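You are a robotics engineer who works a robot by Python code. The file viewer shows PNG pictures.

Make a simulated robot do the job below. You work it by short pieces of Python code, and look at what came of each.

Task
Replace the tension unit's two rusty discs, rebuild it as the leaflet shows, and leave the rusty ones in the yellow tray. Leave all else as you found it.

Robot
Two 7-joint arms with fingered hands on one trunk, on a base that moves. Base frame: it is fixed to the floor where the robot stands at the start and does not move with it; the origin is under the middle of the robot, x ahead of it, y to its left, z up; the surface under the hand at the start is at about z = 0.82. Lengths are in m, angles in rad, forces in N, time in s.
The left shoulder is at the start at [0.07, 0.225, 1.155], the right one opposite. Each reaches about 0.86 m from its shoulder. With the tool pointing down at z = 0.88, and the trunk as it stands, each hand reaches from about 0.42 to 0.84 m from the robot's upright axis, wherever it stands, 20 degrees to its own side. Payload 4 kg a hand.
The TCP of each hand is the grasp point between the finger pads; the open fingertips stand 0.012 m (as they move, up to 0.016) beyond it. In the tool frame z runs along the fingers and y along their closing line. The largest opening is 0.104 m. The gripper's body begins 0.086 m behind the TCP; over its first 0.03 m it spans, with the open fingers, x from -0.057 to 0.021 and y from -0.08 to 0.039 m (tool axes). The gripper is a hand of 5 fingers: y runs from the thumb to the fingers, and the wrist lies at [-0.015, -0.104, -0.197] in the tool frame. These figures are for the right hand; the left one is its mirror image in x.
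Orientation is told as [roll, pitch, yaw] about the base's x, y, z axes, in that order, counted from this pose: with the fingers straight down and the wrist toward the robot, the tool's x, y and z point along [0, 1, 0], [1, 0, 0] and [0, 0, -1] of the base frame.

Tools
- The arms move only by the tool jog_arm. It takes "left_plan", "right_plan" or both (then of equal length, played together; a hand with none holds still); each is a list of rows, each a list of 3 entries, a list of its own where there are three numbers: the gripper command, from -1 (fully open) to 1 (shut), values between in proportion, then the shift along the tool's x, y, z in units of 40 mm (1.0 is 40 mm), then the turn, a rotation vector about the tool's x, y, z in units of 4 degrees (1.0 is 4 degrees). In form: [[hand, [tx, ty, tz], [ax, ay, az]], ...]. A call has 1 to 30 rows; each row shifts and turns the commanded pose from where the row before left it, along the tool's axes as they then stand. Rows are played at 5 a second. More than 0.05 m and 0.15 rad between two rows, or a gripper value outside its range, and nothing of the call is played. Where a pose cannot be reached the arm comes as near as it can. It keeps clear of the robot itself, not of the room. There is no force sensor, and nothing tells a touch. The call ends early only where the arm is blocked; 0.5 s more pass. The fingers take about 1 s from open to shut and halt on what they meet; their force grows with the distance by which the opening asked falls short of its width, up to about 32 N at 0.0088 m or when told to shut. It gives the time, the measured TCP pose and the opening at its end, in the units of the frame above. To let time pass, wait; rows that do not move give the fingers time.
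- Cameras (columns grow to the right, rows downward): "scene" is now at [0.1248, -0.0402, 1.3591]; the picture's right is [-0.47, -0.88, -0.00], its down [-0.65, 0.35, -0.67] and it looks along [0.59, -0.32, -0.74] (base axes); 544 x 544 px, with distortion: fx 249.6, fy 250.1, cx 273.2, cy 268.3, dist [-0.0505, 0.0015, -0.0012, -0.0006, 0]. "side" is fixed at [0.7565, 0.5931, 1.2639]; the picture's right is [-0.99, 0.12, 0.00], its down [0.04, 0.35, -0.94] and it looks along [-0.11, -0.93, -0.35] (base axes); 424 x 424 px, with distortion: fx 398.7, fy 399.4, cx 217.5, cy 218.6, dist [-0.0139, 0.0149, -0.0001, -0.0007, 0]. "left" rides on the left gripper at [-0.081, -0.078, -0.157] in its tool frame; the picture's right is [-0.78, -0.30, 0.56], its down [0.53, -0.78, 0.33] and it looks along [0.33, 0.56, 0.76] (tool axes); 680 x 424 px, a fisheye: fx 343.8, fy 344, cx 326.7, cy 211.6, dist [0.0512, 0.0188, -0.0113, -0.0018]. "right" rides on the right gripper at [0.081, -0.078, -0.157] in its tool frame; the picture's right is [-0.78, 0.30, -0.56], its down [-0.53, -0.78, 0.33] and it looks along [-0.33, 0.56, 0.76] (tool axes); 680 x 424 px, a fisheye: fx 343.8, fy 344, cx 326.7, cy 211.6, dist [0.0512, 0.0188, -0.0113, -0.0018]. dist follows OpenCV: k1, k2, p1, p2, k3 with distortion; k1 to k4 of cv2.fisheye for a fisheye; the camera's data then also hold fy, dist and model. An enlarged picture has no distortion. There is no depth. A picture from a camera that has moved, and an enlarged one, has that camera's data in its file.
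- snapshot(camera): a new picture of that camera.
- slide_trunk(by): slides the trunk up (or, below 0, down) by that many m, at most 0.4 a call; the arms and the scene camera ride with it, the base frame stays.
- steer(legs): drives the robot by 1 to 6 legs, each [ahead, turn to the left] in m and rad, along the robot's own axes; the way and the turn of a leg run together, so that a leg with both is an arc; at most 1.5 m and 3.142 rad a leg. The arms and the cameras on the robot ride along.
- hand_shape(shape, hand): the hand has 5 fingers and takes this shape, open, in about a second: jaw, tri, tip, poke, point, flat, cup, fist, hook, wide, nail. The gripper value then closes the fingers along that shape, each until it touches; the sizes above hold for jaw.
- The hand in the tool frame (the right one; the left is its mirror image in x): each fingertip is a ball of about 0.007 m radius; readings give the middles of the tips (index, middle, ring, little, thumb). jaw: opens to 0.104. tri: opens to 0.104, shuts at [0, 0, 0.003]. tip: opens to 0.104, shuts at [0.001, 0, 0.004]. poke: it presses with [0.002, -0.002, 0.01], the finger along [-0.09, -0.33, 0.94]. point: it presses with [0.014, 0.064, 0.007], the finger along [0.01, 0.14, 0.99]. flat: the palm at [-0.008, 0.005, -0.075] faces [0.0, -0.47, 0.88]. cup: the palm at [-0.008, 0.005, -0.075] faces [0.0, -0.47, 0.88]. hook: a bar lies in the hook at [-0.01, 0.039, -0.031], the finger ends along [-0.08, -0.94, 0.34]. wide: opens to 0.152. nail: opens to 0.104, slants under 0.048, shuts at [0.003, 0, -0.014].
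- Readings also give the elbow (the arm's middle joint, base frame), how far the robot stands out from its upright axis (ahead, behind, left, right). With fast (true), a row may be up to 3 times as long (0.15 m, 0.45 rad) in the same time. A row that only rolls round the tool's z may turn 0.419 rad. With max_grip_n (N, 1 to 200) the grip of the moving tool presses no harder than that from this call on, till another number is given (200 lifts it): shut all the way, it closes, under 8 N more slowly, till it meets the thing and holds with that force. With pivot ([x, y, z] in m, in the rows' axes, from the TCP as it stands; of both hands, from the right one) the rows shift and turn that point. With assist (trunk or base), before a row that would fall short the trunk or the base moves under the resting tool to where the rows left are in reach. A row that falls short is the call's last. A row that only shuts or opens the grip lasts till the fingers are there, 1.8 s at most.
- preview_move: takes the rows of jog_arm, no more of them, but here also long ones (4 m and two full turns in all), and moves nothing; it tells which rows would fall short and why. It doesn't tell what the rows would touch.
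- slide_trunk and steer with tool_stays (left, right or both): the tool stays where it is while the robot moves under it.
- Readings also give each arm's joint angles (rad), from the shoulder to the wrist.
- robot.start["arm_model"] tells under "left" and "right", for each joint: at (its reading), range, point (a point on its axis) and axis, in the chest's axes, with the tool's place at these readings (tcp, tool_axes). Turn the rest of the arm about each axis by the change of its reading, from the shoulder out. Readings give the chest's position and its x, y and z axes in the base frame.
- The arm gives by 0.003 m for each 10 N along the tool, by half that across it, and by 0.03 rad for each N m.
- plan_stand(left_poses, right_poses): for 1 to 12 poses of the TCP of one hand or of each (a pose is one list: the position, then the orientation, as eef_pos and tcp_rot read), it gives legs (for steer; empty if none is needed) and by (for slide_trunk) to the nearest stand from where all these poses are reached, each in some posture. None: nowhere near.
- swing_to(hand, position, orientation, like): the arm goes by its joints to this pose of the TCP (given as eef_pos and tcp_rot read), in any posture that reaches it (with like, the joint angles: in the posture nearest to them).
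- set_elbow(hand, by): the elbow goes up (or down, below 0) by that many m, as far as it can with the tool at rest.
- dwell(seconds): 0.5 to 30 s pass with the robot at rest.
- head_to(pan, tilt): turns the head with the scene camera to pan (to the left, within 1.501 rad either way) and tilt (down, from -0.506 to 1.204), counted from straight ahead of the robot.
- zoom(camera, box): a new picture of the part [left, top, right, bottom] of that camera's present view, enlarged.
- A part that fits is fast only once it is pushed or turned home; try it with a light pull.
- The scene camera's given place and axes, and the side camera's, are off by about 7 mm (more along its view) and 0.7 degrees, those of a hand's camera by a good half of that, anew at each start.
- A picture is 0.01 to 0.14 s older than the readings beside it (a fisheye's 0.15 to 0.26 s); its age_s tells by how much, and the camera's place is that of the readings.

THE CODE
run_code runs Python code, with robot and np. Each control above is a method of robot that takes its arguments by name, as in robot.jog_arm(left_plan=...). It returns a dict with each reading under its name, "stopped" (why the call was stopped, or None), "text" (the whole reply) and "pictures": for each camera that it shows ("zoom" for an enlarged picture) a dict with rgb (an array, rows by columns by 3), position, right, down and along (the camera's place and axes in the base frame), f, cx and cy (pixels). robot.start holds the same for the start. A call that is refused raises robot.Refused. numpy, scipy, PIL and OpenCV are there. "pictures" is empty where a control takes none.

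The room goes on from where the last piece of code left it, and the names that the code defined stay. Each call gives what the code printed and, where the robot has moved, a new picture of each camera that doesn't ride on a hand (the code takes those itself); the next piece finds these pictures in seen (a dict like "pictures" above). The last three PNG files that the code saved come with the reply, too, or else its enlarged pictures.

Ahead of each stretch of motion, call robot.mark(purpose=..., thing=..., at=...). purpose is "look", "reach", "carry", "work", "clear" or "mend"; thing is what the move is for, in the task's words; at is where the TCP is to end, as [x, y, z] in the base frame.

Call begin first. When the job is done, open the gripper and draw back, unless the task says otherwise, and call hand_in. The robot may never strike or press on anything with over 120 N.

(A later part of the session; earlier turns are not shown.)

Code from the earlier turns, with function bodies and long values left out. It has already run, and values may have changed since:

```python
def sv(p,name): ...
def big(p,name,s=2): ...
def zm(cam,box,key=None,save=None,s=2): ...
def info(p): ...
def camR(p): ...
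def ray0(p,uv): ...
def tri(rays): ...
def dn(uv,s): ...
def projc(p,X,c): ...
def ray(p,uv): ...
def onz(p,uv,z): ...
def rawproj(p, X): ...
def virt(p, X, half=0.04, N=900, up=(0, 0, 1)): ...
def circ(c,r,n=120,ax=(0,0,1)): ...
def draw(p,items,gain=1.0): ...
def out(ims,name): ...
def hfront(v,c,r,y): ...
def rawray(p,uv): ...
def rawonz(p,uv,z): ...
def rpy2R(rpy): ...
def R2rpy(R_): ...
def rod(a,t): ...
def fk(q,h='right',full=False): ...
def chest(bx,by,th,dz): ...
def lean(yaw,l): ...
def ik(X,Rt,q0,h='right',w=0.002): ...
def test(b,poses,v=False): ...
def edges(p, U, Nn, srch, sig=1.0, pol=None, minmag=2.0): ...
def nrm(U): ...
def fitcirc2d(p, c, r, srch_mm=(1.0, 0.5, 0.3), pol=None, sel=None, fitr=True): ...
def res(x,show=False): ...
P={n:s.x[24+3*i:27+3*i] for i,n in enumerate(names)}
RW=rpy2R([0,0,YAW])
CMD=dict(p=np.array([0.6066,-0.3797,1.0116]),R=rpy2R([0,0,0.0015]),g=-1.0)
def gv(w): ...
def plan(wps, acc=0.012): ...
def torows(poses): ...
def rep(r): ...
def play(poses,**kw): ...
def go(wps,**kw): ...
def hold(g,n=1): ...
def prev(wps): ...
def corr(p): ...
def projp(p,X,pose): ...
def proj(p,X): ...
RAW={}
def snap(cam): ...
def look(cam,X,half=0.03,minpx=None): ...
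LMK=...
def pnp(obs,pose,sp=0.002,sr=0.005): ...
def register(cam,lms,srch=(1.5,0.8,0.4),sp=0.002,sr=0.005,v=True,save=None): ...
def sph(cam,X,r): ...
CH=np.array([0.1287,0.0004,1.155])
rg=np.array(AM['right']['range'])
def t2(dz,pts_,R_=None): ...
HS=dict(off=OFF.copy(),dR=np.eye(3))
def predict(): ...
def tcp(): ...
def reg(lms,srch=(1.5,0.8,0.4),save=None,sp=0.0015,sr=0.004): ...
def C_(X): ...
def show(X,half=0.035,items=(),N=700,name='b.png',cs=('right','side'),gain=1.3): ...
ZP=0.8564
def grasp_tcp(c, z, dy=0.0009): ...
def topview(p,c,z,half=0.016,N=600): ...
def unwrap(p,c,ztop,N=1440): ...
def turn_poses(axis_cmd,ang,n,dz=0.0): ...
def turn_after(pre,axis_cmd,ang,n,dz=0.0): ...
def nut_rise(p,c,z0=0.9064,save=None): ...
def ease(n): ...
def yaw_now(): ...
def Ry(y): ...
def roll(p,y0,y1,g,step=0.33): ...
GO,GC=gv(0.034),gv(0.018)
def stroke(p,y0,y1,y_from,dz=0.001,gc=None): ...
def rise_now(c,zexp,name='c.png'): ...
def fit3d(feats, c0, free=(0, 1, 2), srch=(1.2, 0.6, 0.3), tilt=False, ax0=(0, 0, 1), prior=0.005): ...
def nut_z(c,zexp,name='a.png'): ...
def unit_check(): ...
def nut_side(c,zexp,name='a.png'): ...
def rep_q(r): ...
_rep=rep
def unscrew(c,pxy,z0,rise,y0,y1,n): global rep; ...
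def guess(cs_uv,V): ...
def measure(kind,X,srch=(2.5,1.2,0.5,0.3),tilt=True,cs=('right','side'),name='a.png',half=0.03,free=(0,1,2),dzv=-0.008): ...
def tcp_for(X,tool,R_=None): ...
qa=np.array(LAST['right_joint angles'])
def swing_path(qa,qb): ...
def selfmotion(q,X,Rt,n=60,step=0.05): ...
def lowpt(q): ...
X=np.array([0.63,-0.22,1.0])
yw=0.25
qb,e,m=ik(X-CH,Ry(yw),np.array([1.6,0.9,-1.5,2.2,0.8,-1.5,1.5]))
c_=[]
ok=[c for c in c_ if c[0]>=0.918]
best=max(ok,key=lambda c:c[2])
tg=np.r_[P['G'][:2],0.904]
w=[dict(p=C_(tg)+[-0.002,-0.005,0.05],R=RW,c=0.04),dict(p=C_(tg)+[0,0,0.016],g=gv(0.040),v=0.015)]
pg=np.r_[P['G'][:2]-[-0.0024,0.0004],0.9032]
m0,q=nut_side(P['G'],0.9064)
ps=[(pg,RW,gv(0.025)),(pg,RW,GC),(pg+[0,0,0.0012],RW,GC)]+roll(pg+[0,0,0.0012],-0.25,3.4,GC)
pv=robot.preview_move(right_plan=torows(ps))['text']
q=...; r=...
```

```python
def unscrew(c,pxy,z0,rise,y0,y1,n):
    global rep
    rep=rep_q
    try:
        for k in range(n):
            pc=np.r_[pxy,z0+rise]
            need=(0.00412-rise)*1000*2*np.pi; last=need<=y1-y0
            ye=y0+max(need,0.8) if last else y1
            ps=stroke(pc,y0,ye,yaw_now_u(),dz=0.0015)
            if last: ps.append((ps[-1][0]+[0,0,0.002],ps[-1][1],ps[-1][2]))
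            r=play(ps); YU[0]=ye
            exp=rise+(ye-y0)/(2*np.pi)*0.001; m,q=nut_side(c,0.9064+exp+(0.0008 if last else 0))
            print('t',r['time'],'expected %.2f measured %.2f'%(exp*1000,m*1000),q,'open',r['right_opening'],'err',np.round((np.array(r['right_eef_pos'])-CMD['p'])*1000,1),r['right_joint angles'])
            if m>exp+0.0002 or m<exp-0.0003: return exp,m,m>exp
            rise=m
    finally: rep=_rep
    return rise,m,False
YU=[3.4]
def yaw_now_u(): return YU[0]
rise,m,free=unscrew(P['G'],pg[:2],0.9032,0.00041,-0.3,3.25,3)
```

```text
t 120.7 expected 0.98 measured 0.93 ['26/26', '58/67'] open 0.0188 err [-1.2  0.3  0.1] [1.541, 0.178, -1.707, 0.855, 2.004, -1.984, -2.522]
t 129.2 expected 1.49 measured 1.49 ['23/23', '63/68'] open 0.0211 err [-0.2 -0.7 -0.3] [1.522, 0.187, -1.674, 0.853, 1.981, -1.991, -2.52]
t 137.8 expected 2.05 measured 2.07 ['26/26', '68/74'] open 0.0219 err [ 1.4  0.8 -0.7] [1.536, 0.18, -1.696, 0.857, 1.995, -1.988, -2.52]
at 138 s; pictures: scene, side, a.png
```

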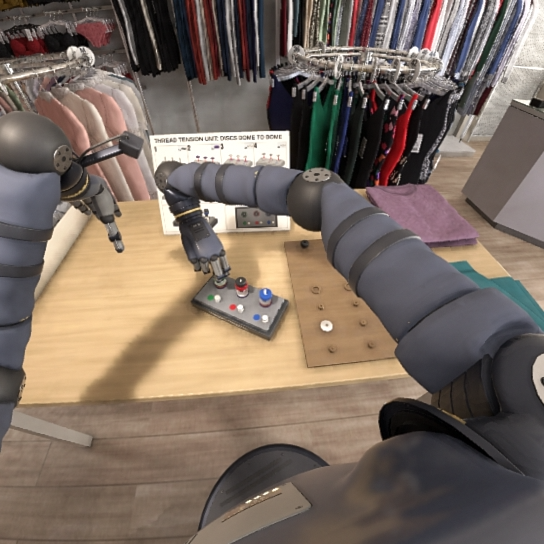

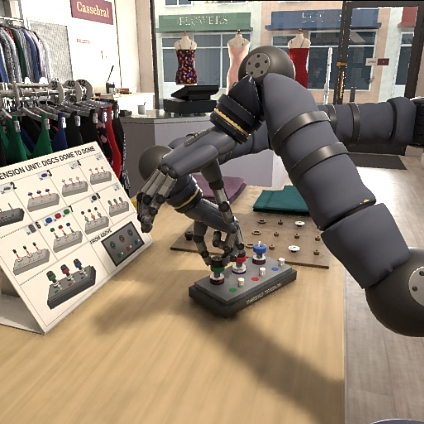

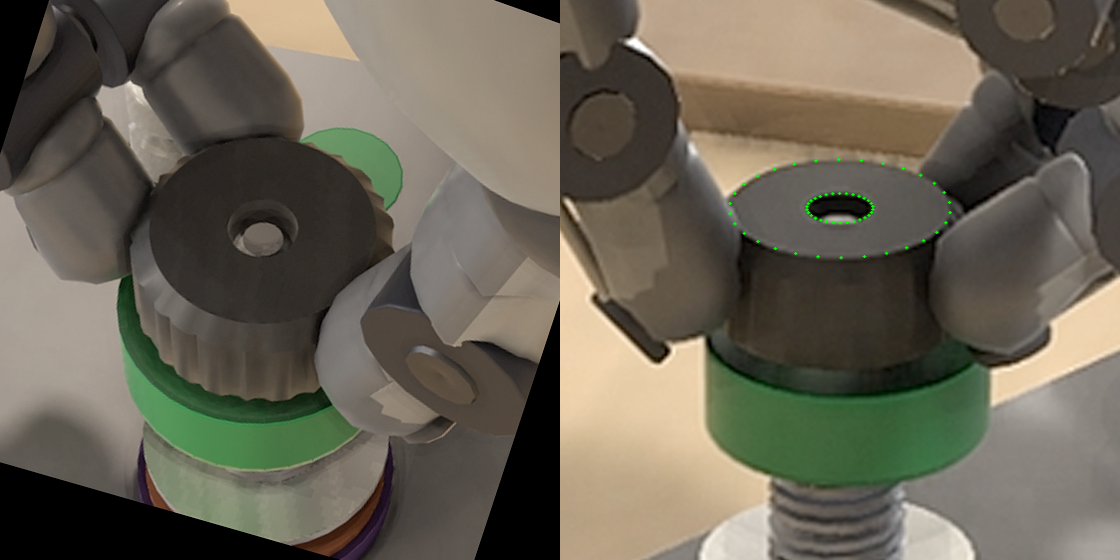

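```python
rise,m,free=unscrew(P['G'],pg[:2],0.9032,rise,-0.3,3.25,4); print(rise,m,free,YU)
unit_check()
```

```text
t 146.2 expected 2.64 measured 2.65 ['17/23', '83/90'] open 0.0211 err [ 1.6 -1.2 -1.6] [1.499, 0.182, -1.627, 0.848, 1.929, -2.016, -2.513]
t 154.3 expected 3.22 measured 3.19 ['14/14', '83/90'] open 0.0191 err [0.1 0.9 1.7] [1.517, 0.182, -1.655, 0.852, 1.962, -2.007, -2.512]
t 162.5 expected 3.75 measured 3.75 ['17/20', '86/90'] open 0.0206 err [ 1.4 -0.9  0.3] [1.52, 0.188, -1.653, 0.862, 1.962, -2.0, -2.515]
t 170.0 expected 4.12 measured 5.24 ['18/21', '50/77'] open 0.0217 err [ 0.1 -0.  -1.3] [1.426, 0.565, -1.475, 1.258, 2.089, -1.41, -1.393]
0.00412 0.00524239480244848 True [np.float64(2.021879531337422)]
[('g', [0.03, -0.09], 90), ('r', [0.07, -0.24], 90), ('b', [0.01, -0.3], 90), ('G', [-0.46, -0.4], 51), ('R', [0.1, -0.09], 72)]
at 170 s; pictures: scene, side, a.png
```

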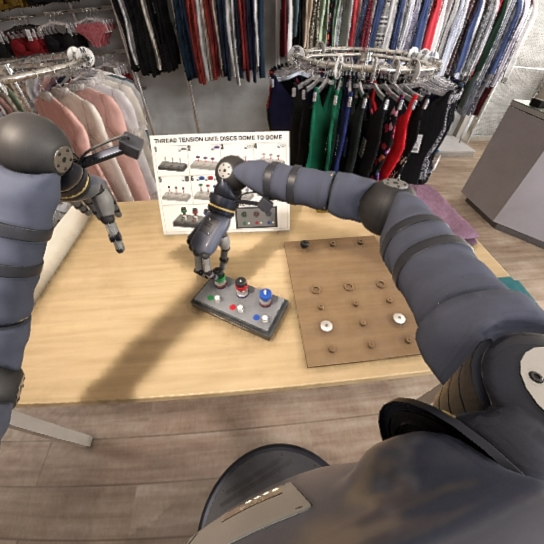

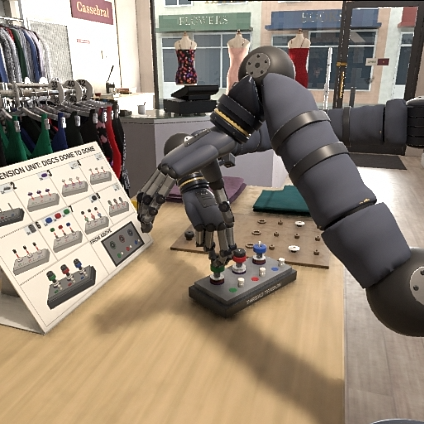

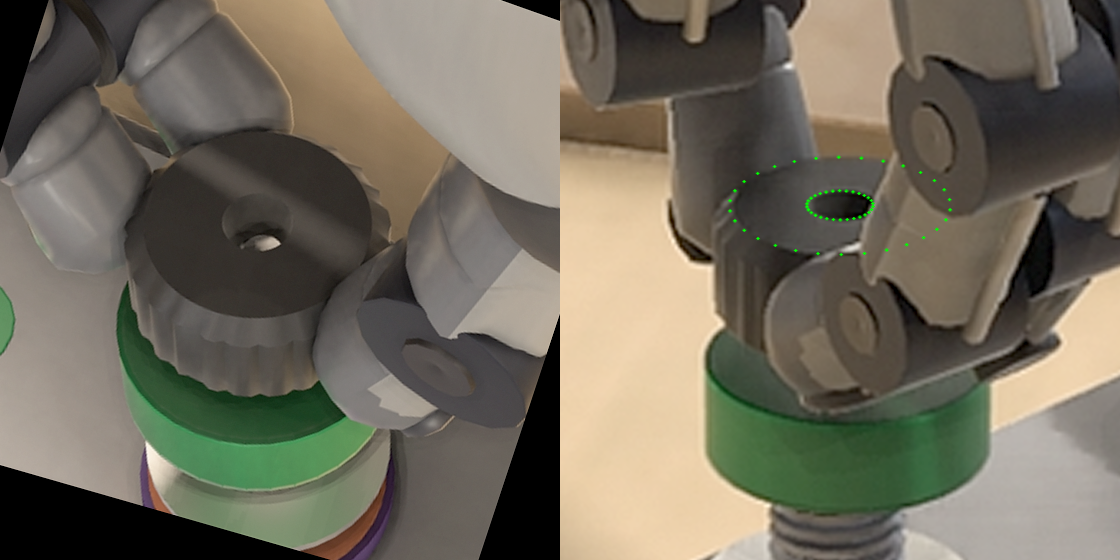

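```python
HS['off']=np.array([-0.002,0.0008,0.0005]); HS['dR']=np.eye(3)
held=np.array([-0.001,0.002,0.0])
tg=tcp_for(P['H2']+[0,0,0.012],held)
robot.mark(purpose='carry',thing='nut of the green post',at=tg.tolist())
p0=CMD['p'].copy()
w=[dict(p=p0+[0,0,0.011],v=0.005),dict(p=p0+[0,0,0.035],v=0.02,c=0.018),dict(p=C_(tg)+[0,0.03,0.07],R=Ry(-0.1),v=0.045,c=0.05),dict(p=C_(tg)+[0,0,0.012],R=RW,v=0.03)]
prev(w); r=go(w); predict()
f=measure('nut',P['H2']+[0,0,0.024],name='b.png')
V=show(P['H2']+[0,0,0.012],name='a.png',items=[circ(P['H2'],0.0075,30),circ(P['H2']-[0,0,0.0101],0.0085,30)])
```

```text
24 rows every row is in reach
right fingertips at the last pose, as now bent (base frame): [[0.703, -0.475, 0.859], [0.697, -0.491, 0.859], [0.675, -0.502, 0.928], [0.671, -0.513, 0.932], [0.669, -0.475, 0.86]]
t 175.2 cmd [ 0.6843 -0.4789  0.8616] err mm [-1.4  0.3 -0.1] rot [0.002 0.001 0.001] open 0.0202 stopped None chest z 1.1547
  tips [[7.6, 18.2, 3.9], [-9.2, 14.7, 2.8], [0.2, -15.3, 2.1]] q [1.361, 1.356, -1.611, 1.662, 1.049, -0.817, 0.791]
   ["right joints allow a turn about the tool's z of: [2.793, -2.094]"]
nut at [ 0.6842 -0.4761  0.8653] tilt deg [2.7 1.3] in tool mm [ 2.4  1.4 -3.1] ['56/80', '53/53', '10/16', '54/81', '80/90', '0/26']
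at 175 s; pictures: scene, side, b.png, a.png
```

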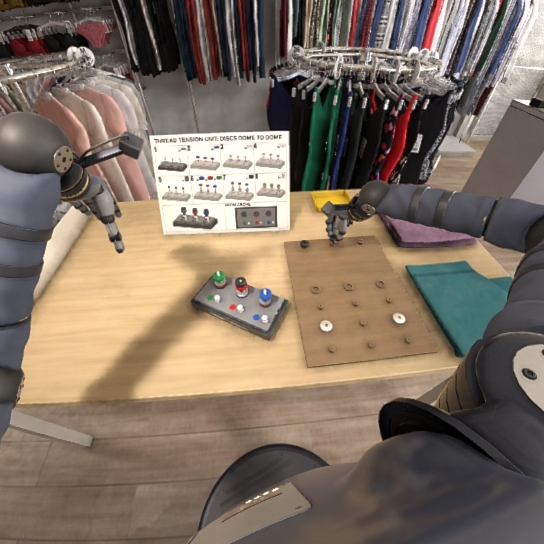

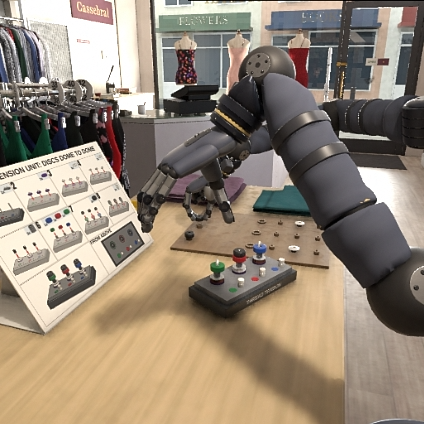

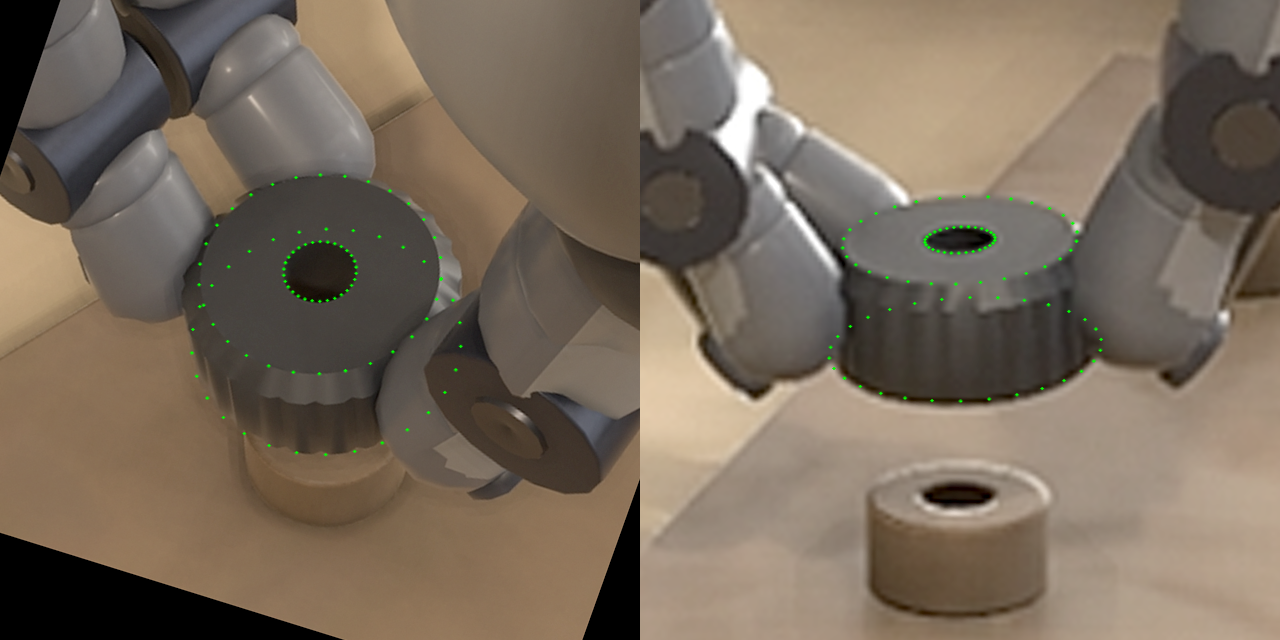

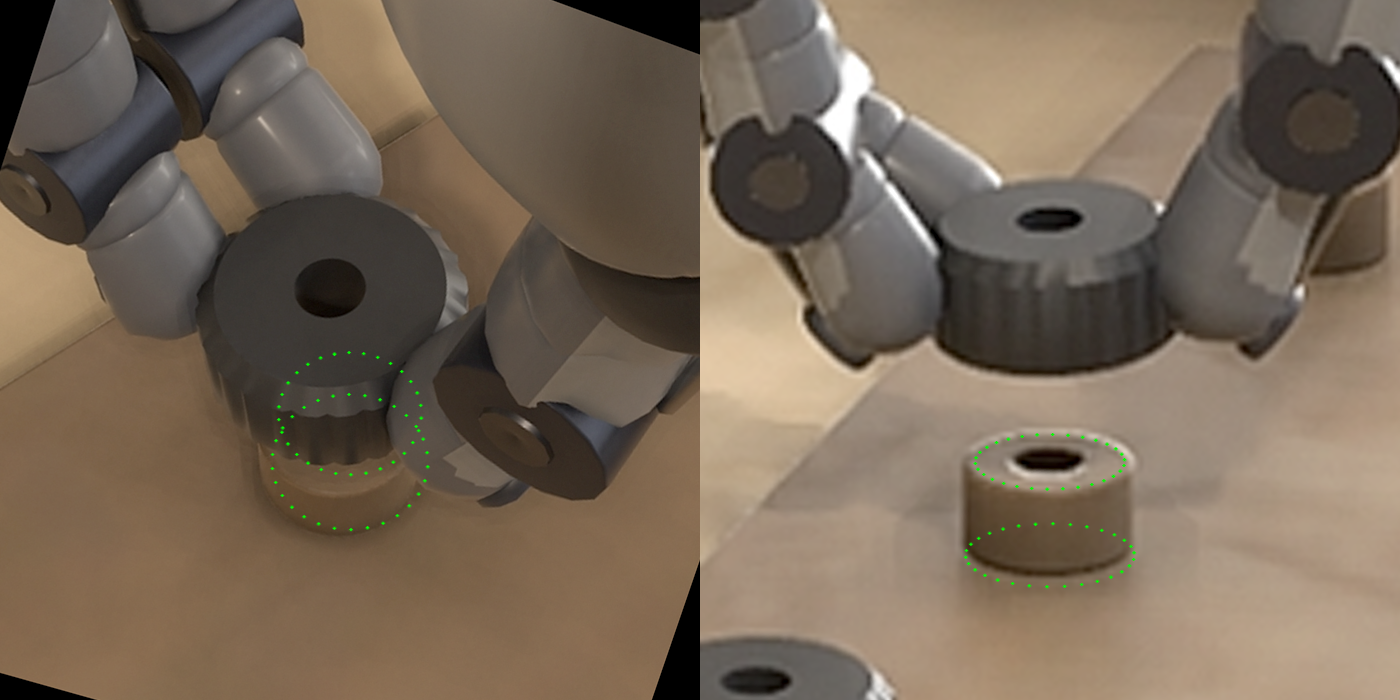

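```python
go([dict(p=CMD['p']+[0.0002,-0.0016,-0.0142],v=0.005)])
robot.mark(purpose='clear',thing='nut of the green post',at=(CMD['p']+[0,0,0.03]).tolist())
p0=CMD['p'].copy()
play([(p0,RW,gv(0.028)),(p0,RW,gv(0.038)),(p0+[0,0,0.006],RW,gv(0.04)),(p0+[0,0,0.018],RW,gv(0.042))])
predict(); f=measure('nut',P['H2']+[0,0,0.012],name='b.png'); NG=f['c'].copy()
HS['off']=np.array([-0.002,0.0005,0.0005])
tg=grasp_tcp(P['B']+[-0.0005,0,0],ZP+0.033)
robot.mark(purpose='reach',thing='blue cap',at=tg.tolist())
w=[dict(p=p0+[-0.005,0.01,0.075],c=0.04),dict(p=C_(tg)+[0.003,-0.01,0.05],c=0.035),dict(p=C_(tg)+[0,0,0.018],g=gv(0.043),v=0.015)]
prev(w); go(w)
reg(['g','r','b','G','R','B'],srch=(3,1.5,0.5),sp=0.003,sr=0.006)
f=measure('cap',np.r_[P['B'][:2],ZP+0.038],name='a.png')
```

```text
t 176.3 cmd [ 0.6845 -0.4805  0.8474] err mm [ 0.6 -1.1  0.3] rot [0.002 0.001 0.003] open 0.0203 stopped None chest z 1.1578
  tips [[9.3, 18.1, 3.7], [-9.2, 14.7, 2.8], [1.5, -15.8, 2.1]] q [1.337, 1.34, -1.635, 1.635, 1.026, -0.771, 0.81]
   ["right joints allow a turn about the tool's z of: [2.793, -1.92]"]
t 178.5 cmd [ 0.6845 -0.4805  0.8654] err mm [ 1.1 -1.   0.1] rot [0.001 0.002 0.001] open 0.041 stopped None chest z 1.1578
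  tips [[9.1, 27.5, 4.3], [-8.5, 27.6, 4.3], [-0.4, -28.4, 3.0]] q [1.363, 1.353, -1.613, 1.653, 1.054, -0.813, 0.782]
   ["right joints allow a turn about the tool's z of: [2.793, -2.094]"]
nut at [ 0.6848 -0.4795  0.8503] tilt deg [-0.2 -0.2] in tool mm [ 0.7  2.2 15.7] ['78/80', '53/53', '14/17', '68/89', '76/90', '7/25']
14 rows every row is in reach
right fingertips at the last pose, as now bent (base frame): [[0.602, -0.187, 0.908], [0.598, -0.204, 0.908], [0.56, -0.211, 0.967], [0.556, -0.222, 0.974], [0.545, -0.182, 0.909]]
t 181.7 cmd [ 0.5727 -0.1891  0.9109] err mm [-0.3 -0.4  1.4] rot [ 0.002 -0.     0.001] open 0.0419 stopped None chest z 1.1516
  tips [[9.1, 27.5, 4.3], [-8.5, 27.6, 4.3], [-0.4, -28.4, 3.0]] q [1.478, 0.953, -1.641, 2.377, 0.787, -1.587, 1.695]
   ["right joints allow a turn about the tool's z of: [1.222, -4.538]"]
right shift mm [-0.14 -0.73  1.65] rot mrad [ 0.7 -2.   1.5] {'g': 0.1, 'r': 0.07, 'b': 0.04, 'G': 0.08, 'R': 0.07, 'B': 0.03}
  true tcp [ 0.571  -0.1891  0.9131] off [-1.67 -0.04  2.19] dR mrad [ 0.7 -2.   1.5]
cap at [ 0.5716 -0.1898  0.8943] tilt deg [ 2.  -2.3] in tool mm [-0.5  0.7 18.8] ['42/45', '68/82', '31/33', '17/37', '45/79', '9/32']
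at 182 s; pictures: scene, side, b.png, a.png
```

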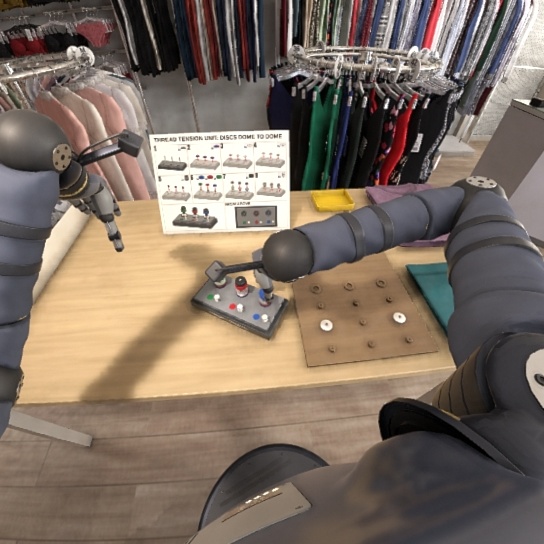

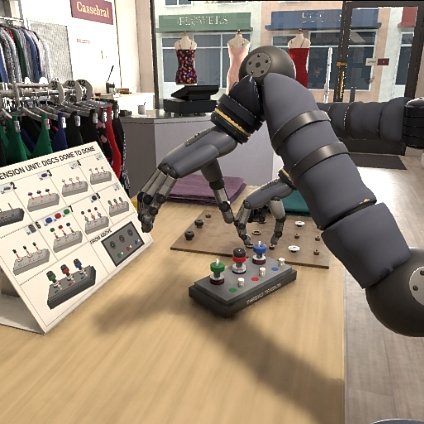

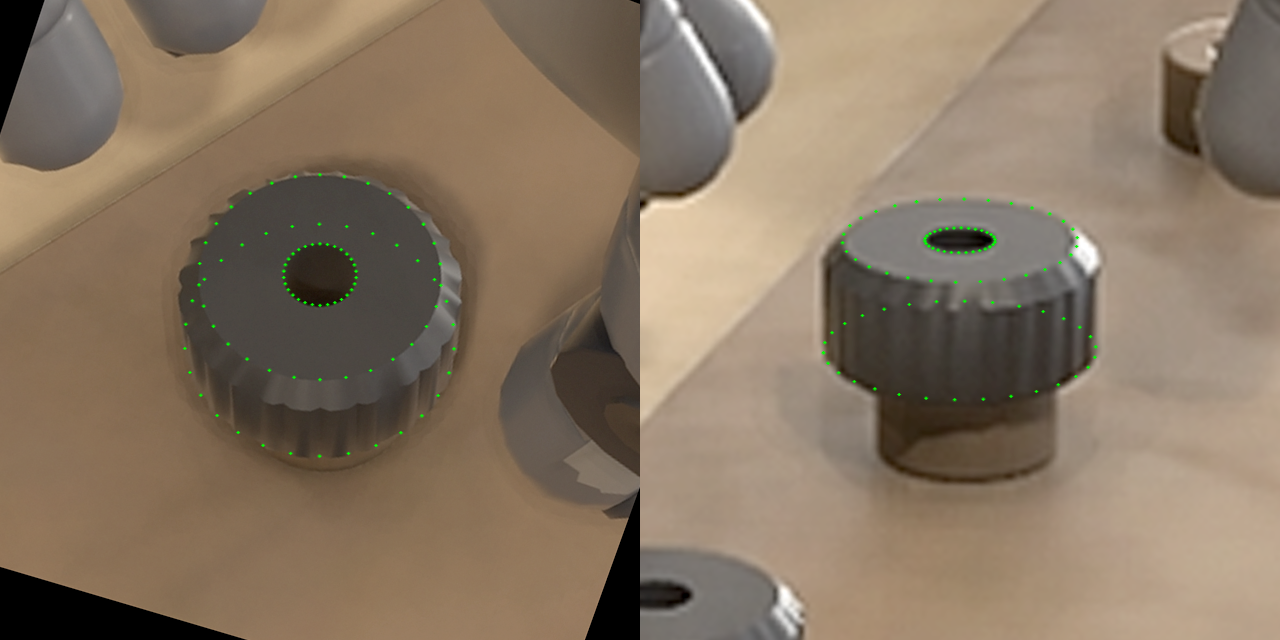

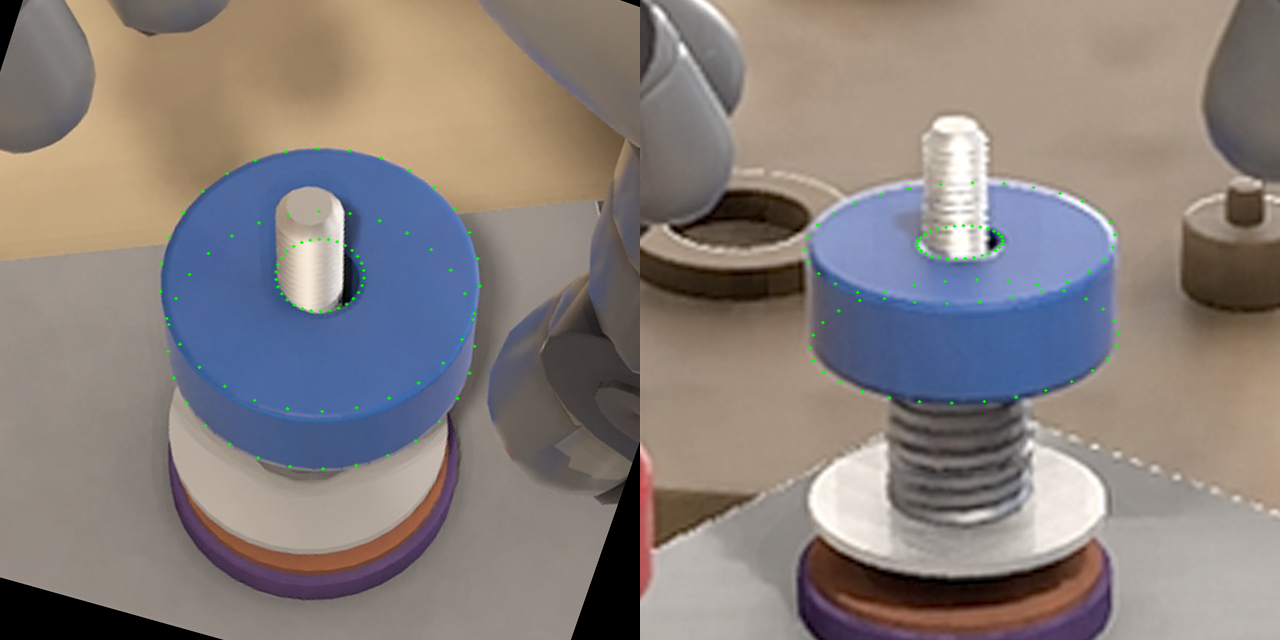

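```python
FEAT={
 'nut':lambda p,c:[(p,0,.011,(-1,1),None),(p,0,.0033,(-1,0.3 if c=='right' else 1),(1,1,1)),(p,-.011,.0128,(0.6,1),None)],
 'cap':lambda p,c:[(p,-.0004,.0143,(-1,0),None),(p,0,.004,(-1,1),None),(p,-.0096,.0143,(0.4,1),None)],
 'up':lambda p,c:[(p,0,.014,(-1,0.1),None),(p,0,.004,(-1,1),None),(p,-.0012,.014,(0.3,1),None)],
 'low':lambda p,c:[(p,0,.014,(-1,0.1),None),(p,.0028,.0036,(-1,1),None),(p,-.0012,.014,(0.3,1),None)],
 'spring':lambda p,c:[(p,0,.0065,(-1,0),None),(p,0,.004,(-1,1),None),(p,-.016,.0065,(0.3,1),None)]}
def measure(kind,X,srch=(2.5,1.2,0.5,0.3),tilt=True,cs=('right','side'),name='a.png',half=0.03,free=(0,1,2),dzv=-0.008,extra=()):
    F=[];pics={}
    for c in cs:
        p=look(c,X,0.033)
        if p is None: continue
        pics[c]=p; F+=FEAT[kind](p,c)
    f=fit3d(F,X,free=free,srch=srch,tilt=tilt)
    t,R_=tcp(); f['tool']=R_.T@(f['c']-t); f['pics']=pics
    print(kind,'at',f['c'],'tilt deg',np.round(np.degrees(f['ax'][:2]),1),'in tool mm',np.round(f['tool']*1000,1),f['q'])
    out([draw(virt(p,f['c']+[0,0,dzv],half,640),[(i,(0,255,0)) for i in f['circs'][:3]]+[(i,(255,0,255)) for i in extra],1.4) for p in pics.values()],name)
    return f
def grab(tg,w_open,w_ask,force,v=0.007):
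    ps=plan([dict(p=C_(tg),g=gv(w_open),v=v)]); p=ps[-1][0]
    ps+=[(p,ps[-1][1],gv((w_open+w_ask)/2)),(p,ps[-1][1],gv(w_ask)),(p,ps[-1][1],gv(w_ask))]
    return play(ps,max_grip_n=force)
tg=grasp_tcp(f['c'],ZP+0.0325)
grab(tg,0.037,0.023,6)
robot.mark(purpose='carry',thing='blue cap',at=(P['R1']+[0,0,0.009]).tolist())
go([dict(p=CMD['p']+[0,0,0.028],v=0.007)])
reg(['g','r','b','G','R'])
f=measure('cap',tcp()[0]+RW@np.array([0,0.001,-0.0015]))
```

```text
t 184.7 cmd [ 0.5724 -0.1895  0.8907] err mm [ 0.3  0.2 -1.5] rot [0.002 0.001 0.003] open 0.0226 stopped None chest z 1.1516
  tips [[8.8, 17.2, 4.1], [-7.9, 17.8, 4.4], [0.4, -18.6, 3.4]] q [1.429, 0.949, -1.669, 2.365, 0.721, -1.564, 1.71]
   ["right joints allow a turn about the tool's z of: [1.222, -4.538]"]
t 186.2 cmd [ 0.5724 -0.1895  0.9187] err mm [ 0.5  0.6 -0.4] rot [ 0.002 -0.     0.003] open 0.021 stopped None chest z 1.1516
  tips [[8.8, 17.2, 4.1], [-7.9, 17.8, 4.4], [0.9, -20.5, 2.6]] q [1.478, 0.955, -1.613, 2.381, 0.808, -1.602, 1.682]
   ["right joints allow a turn about the tool's z of: [1.222, -4.538]"]
right shift mm [ 0.44  1.27 -1.77] rot mrad [1.6 1.8 0.4] {'g': 0.07, 'r': 0.05, 'b': 0.06, 'G': 0.07, 'R': 0.01}
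  true tcp [ 0.5709 -0.188   0.9189] off [-1.47  1.5   0.18] dR mrad [ 2.3 -0.3  1.9]
cap at [ 0.5713 -0.1867  0.9221] tilt deg [0.4 4.1] in tool mm [ 1.4  0.  -3.2] ['34/37', '34/49', '19/26', '31/43', '0/43', '28/31']
at 186 s; pictures: scene, side, a.png
```

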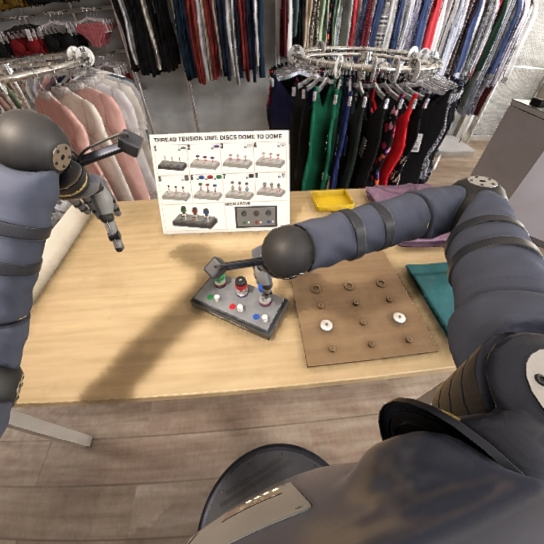

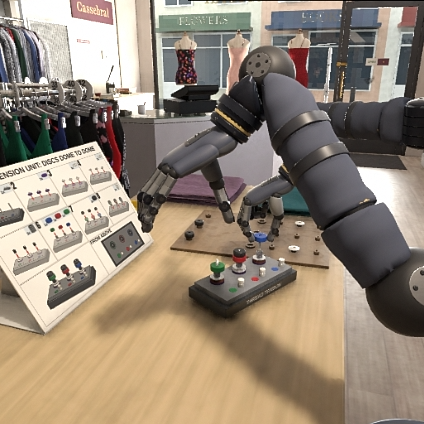

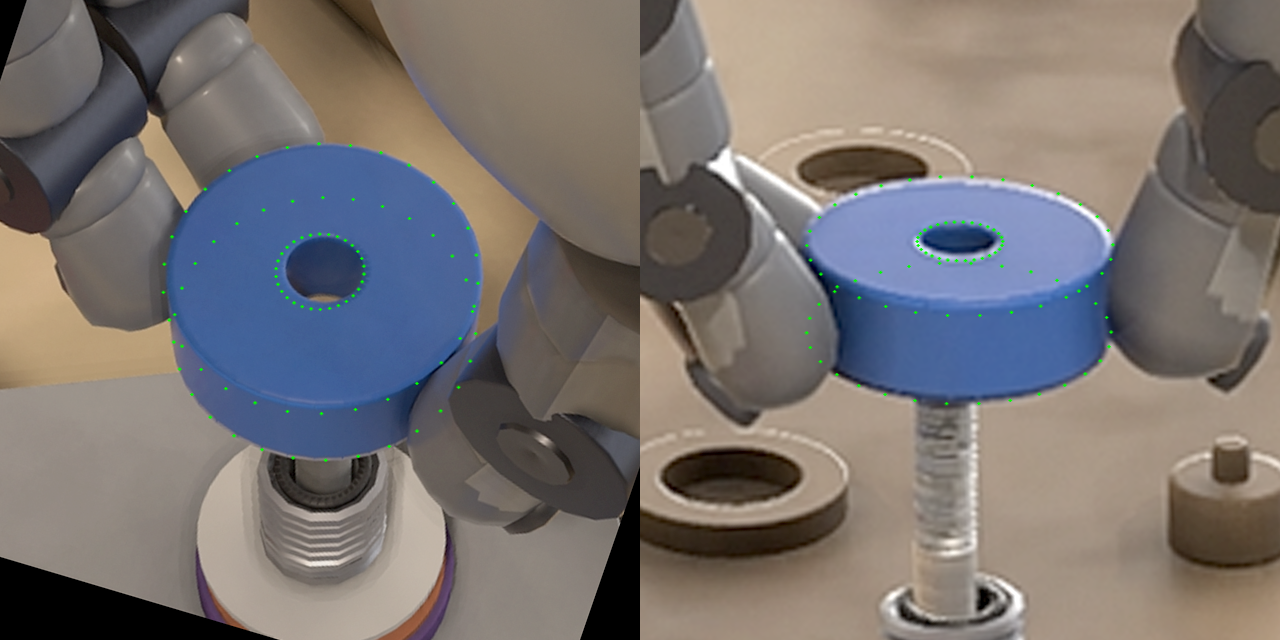

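```python
FEAT['cap']=lambda p,c:[(p,-.0004,.0143,(-1,0),None),(p,0,.0035,(-1,1),None),(p,-.0096,.0143,(0.4,1),None)]
f=measure('cap',f['c'],srch=(0.8,0.4,0.3))
held=f['tool'].copy()
HS['off']=np.array([-0.002,0.0005,0.0005])
tg=tcp_for(P['R1']+[0,0,0.010],held); tg[2]=0.8427
p0=CMD['p'].copy()
w=[dict(p=p0+[0,0,0.012],v=0.02,c=0.01),dict(p=C_(tg)+[0,0.025,0.07],c=0.05),dict(p=C_(tg)+[0,0,0.012],v=0.03)]
prev(w); r=go(w)
LMK['R1i']=(P['R1'],0.008,None)
reg(['dB1','R2','R3','b','B'],srch=(3,1.5,0.5),sp=0.002,sr=0.002,save='c.png')
f=measure('cap',tcp()[0]+RW@held,extra=[circ(P['R1'],0.0129,40)])
big(RAW['right'],'b.png')
```

```text
cap at [ 0.5711 -0.1871  0.9221] tilt deg [-2.4  1.3] in tool mm [ 1.  -0.1 -3.2] ['45/45', '90/90', '21/24', '17/34', '58/90', '10/23']
9 rows every row is in reach
right fingertips at the last pose, as now bent (base frame): [[0.584, -0.33, 0.851], [0.58, -0.346, 0.851], [0.552, -0.357, 0.913], [0.548, -0.367, 0.919], [0.545, -0.328, 0.852]]
t 188.5 cmd [ 0.5643 -0.3343  0.8542] err mm [ 0.1  2.  -0.1] rot [0.001 0.002 0.003] open 0.025 stopped None chest z 1.1533
  tips [[8.6, 16.2, 3.1], [-8.1, 16.9, 3.3], [0.0, -20.1, 2.2]] q [1.314, 1.428, -1.693, 2.311, 0.628, -1.133, 1.398]
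   ["right joints allow a turn about the tool's z of: [1.745, -4.014]"]
right shift mm [-1.56  1.39  2.07] rot mrad [-0.1 -0.8  3.6] {'R2': 0.02, 'R3': 0.01, 'B': 0.01}
  true tcp [ 0.5612 -0.3322  0.8568] off [-3.08  2.07  2.62] dR mrad [ 2.2 -1.1  5.6]
cap at [ 0.5623 -0.3327  0.8588] tilt deg [0.5 1.8] in tool mm [-0.2  1.2 -2. ] ['39/43', '79/90', '15/20', '30/45', '50/90', '21/32']
at 188 s; pictures: scene, side, c.png, a.png, b.png
```

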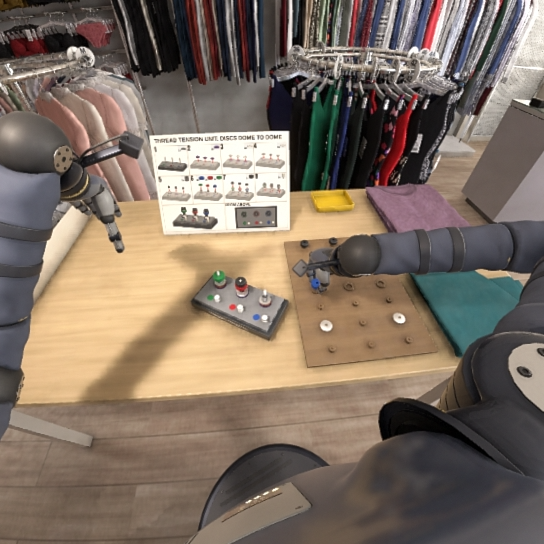

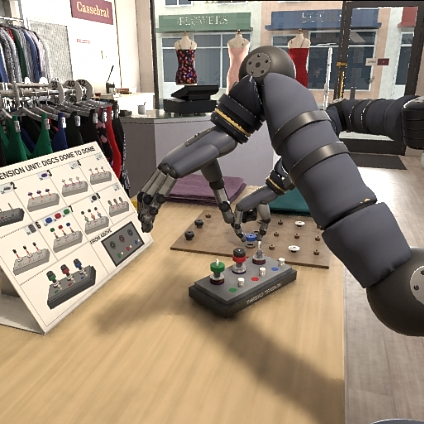

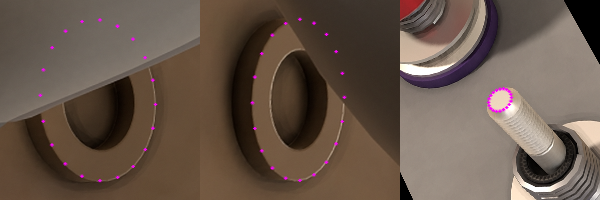

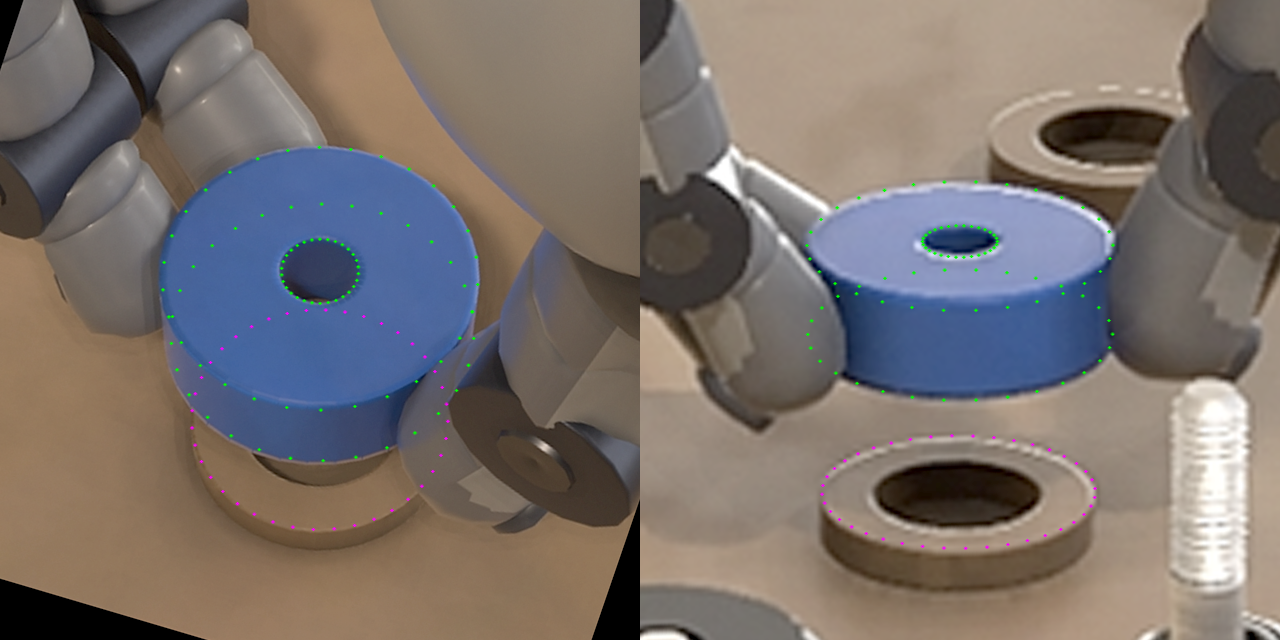

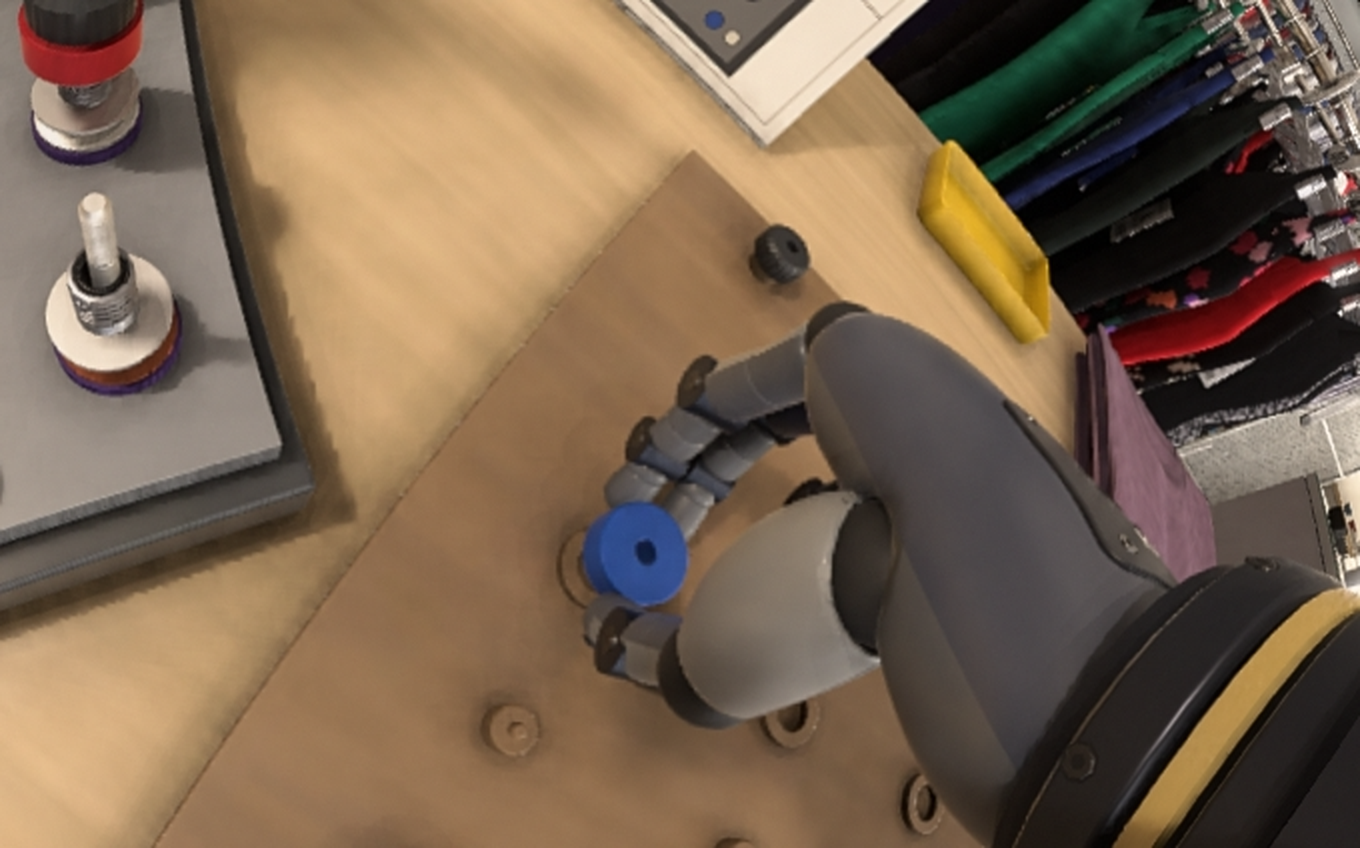

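```python
def release(w1,w2,up=0.016,wend=None):
    p0=CMD['p'].copy(); R_=CMD['R']; wend=wend or w2
    return [(p0,R_,gv(w1)),(p0,R_,gv(w2)),(p0+[0,0,up*0.35],R_,gv(wend)),(p0+[0,0,up],R_,gv(wend))]
def chain(pre,wps):
    sv_=dict(CMD); CMD.update(p=pre[-1][0],R=pre[-1][1],g=pre[-1][2]); ps=plan(wps); CMD.update(sv_); return pre+ps
def leave_to(w1,w2,tg,hov,wopen,thing,nxt,zt=0.945,R_=None):
    # let go, rise, and travel to hover hov above the grasp tg
    R_=RW if R_ is None else R_
    p0=CMD['p'].copy()
    robot.mark(purpose='clear',thing=thing,at=(p0+[0,0,0.02]).tolist())
    play([(p0,CMD['R'],gv(w1)),(p0,CMD['R'],gv(w2))])
    robot.mark(purpose='reach',thing=nxt,at=list(map(float,tg)))
    q=C_(tg); d=(q-p0)*[1,1,0]; d/=np.linalg.norm(d)
    z0=max(p0[2]+0.035,min(zt,p0[2]+0.07)); z1=max(q[2]+hov+0.02,min(zt,q[2]+0.07))
    w=[dict(p=p0+[0,0,0.012],v=0.012),dict(p=np.r_[p0[:2],z0],c=0.03),dict(p=np.r_[q[:2],z1],R=R_,c=0.03),dict(p=q+[0,0,hov],g=gv(wopen),v=0.015)]
    ps=plan(w); pv=robot.preview_move(right_plan=torows(ps[:30]))['text']
    if not pv.startswith('every'): print(pv); raise RuntimeError('reach')
    return play(ps)
go([dict(p=CMD['p']+[0.0001,-0.0001,-0.0136],v=0.006)])
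HS['off']=np.array([-0.0022,0.0006,0.0008]); HS['dR']=np.eye(3)
tg=grasp_tcp(P['G'],ZP+0.033)
leave_to(0.031,0.040,tg,0.018,0.043,'blue cap','green cap')
reg(['g','r','G','R'],srch=(3,1.5,0.5),sp=0.003,sr=0.004)
f=measure('cap',np.r_[P['G'][:2],ZP+0.038],name='a.png',tilt=False)
out(virt(look('side',P['R1']+[0,0,0.006]),P['R1']+[0,0,0.006],0.03,500),'b.png')
```

```text
t 189.5 cmd [ 0.5644 -0.3344  0.8406] err mm [0.3 0.4 0.5] rot [0.001 0.002 0.001] open 0.0251 stopped None chest z 1.1533
  tips [[8.8, 18.3, 3.8], [-8.1, 16.9, 3.3], [-0.6, -18.2, 1.4]] q [1.283, 1.417, -1.707, 2.29, 0.585, -1.107, 1.422]
   ["right joints allow a turn about the tool's z of: [1.745, -4.014]"]
t 191.2 cmd [ 0.5644 -0.3344  0.8406] err mm [0.4 0.6 0.8] rot [0.001 0.002 0.001] open 0.0398 stopped None chest z 1.1533
  tips [[9.4, 27.4, 3.8], [-8.4, 26.8, 3.3], [-0.1, -28.0, 2.6]] q [1.283, 1.417, -1.707, 2.29, 0.585, -1.107, 1.422]
   ["right joints allow a turn about the tool's z of: [1.745, -4.014]"]
t 194.2 cmd [ 0.6765 -0.1138  0.9106] err mm [0.1 1.4 0.7] rot [0.001 0.002 0.003] open 0.0424 stopped None chest z 1.1516
  tips [[8.0, 27.6, 3.6], [-8.5, 27.7, 3.6], [-0.4, -29.4, 2.8]] q [1.496, 0.614, -1.618, 1.941, 0.836, -1.525, 1.614]
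   ["right joints allow a turn about the tool's z of: [1.396, -4.014]"]
right shift mm [-0.39 -0.    2.89] rot mrad [ 0.6 -1.5  2.7] {'g': 0.03, 'r': 0.04, 'R': 0.03}
  true tcp [ 0.6744 -0.1129  0.9143] off [-2.1   0.84  3.71] dR mrad [ 0.6 -1.5  2.7]
cap at [ 0.6748 -0.114   0.8939] tilt deg [0. 0.] in tool mm [-1.   0.6 20.4] ['45/45', '42/53', '0/4', '16/43', '42/77', '7/31']
at 194 s; pictures: scene, side, a.png, b.png
```

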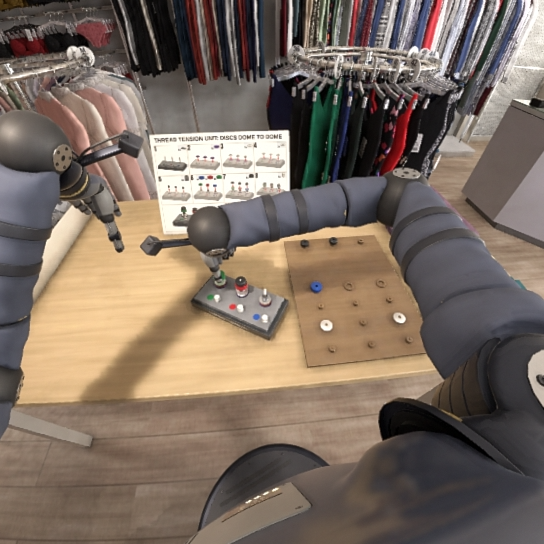

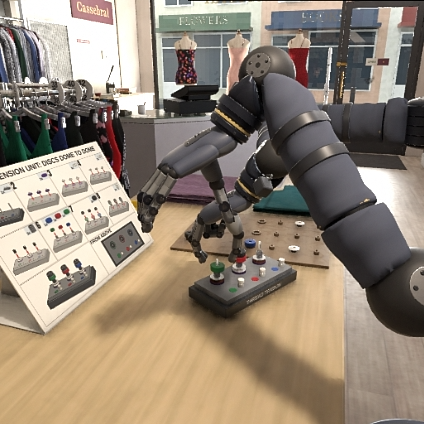

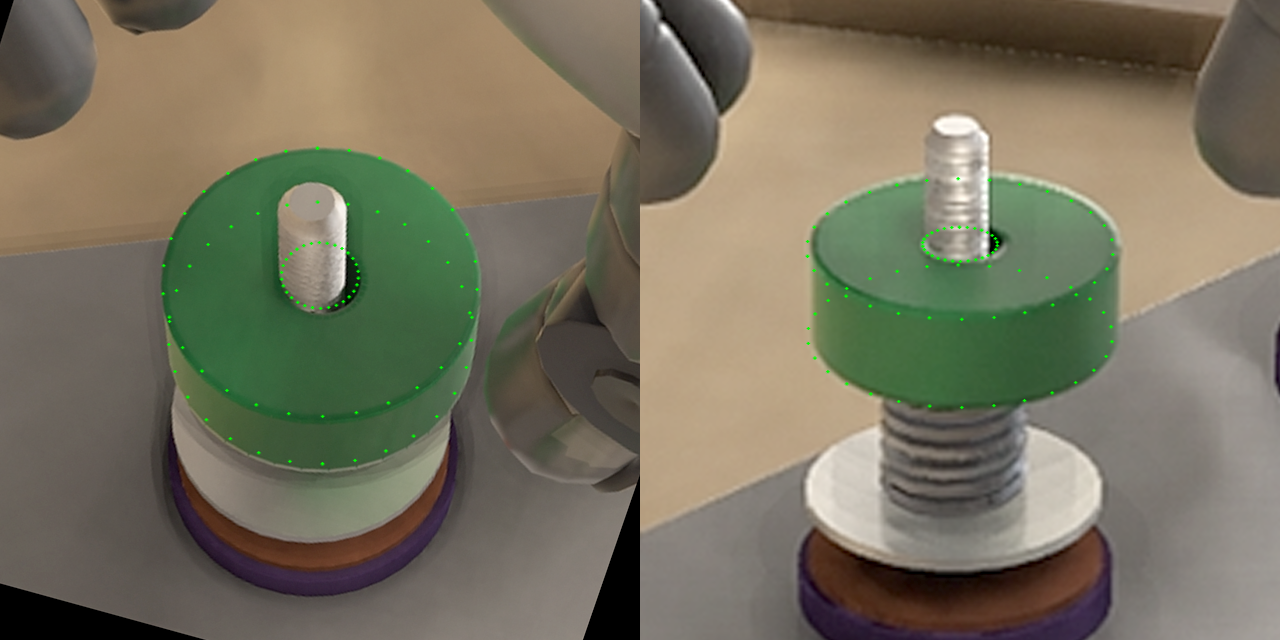

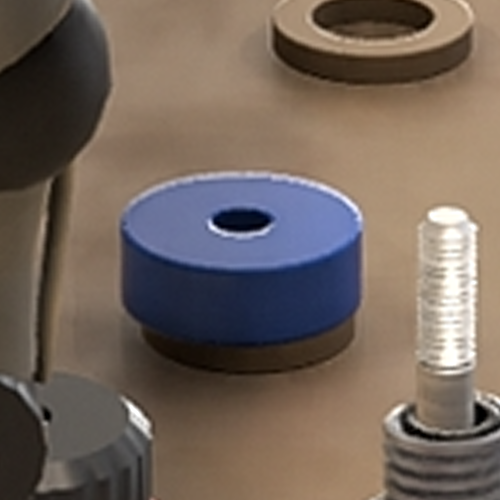

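```python
LMK['G']=(P['G'],.002,None); LMK['B']=(P['B'],.002,None)
reg(['g','r','G','R'],srch=(1.5,0.5),sp=0.003,sr=0.004,save='b.png'); print(RAW['right']['age_s'],RAW['right']['position'])
r=robot.dwell(seconds=0.5); rep(r)
reg(['g','r','G','R'],srch=(2.5,1.0,0.5),sp=0.003,sr=0.004,save='c.png'); print(RAW['right']['age_s'],RAW['right']['position'])
```

```text
right shift mm [-0.02 -0.45  0.08] rot mrad [2.1 0.  0.5] {'g': 0.01, 'r': 0.01, 'G': 0.02, 'R': 0.02}
  true tcp [ 0.6744 -0.113   0.9142] off [-2.09  0.74  3.6 ] dR mrad [ 2.7 -1.4  3.2]
0.179 [ 0.6207 -0.0162  1.0702]
t 194.7 cmd [ 0.6765 -0.1138  0.9106] err mm [0.2 1.5 0.7] rot [0.001 0.002 0.003] open 0.0424 stopped None chest z 1.1516
  tips [[8.0, 27.6, 3.6], [-8.5, 27.7, 3.6], [-0.4, -29.4, 2.8]] q [1.496, 0.614, -1.618, 1.941, 0.836, -1.525, 1.614]
right shift mm [ 0.04 -0.22 -1.53] rot mrad [ 1.1 -0.8 -0.2] {'g': 0.0, 'r': 0.01, 'G': 0.01, 'R': 0.01}
  true tcp [ 0.6745 -0.1131  0.9126] off [-1.93  0.68  2.01] dR mrad [ 3.8 -2.3  3. ]
0.187 [ 0.6207 -0.0162  1.0702]
at 195 s; pictures: scene, side, b.png, c.png
```

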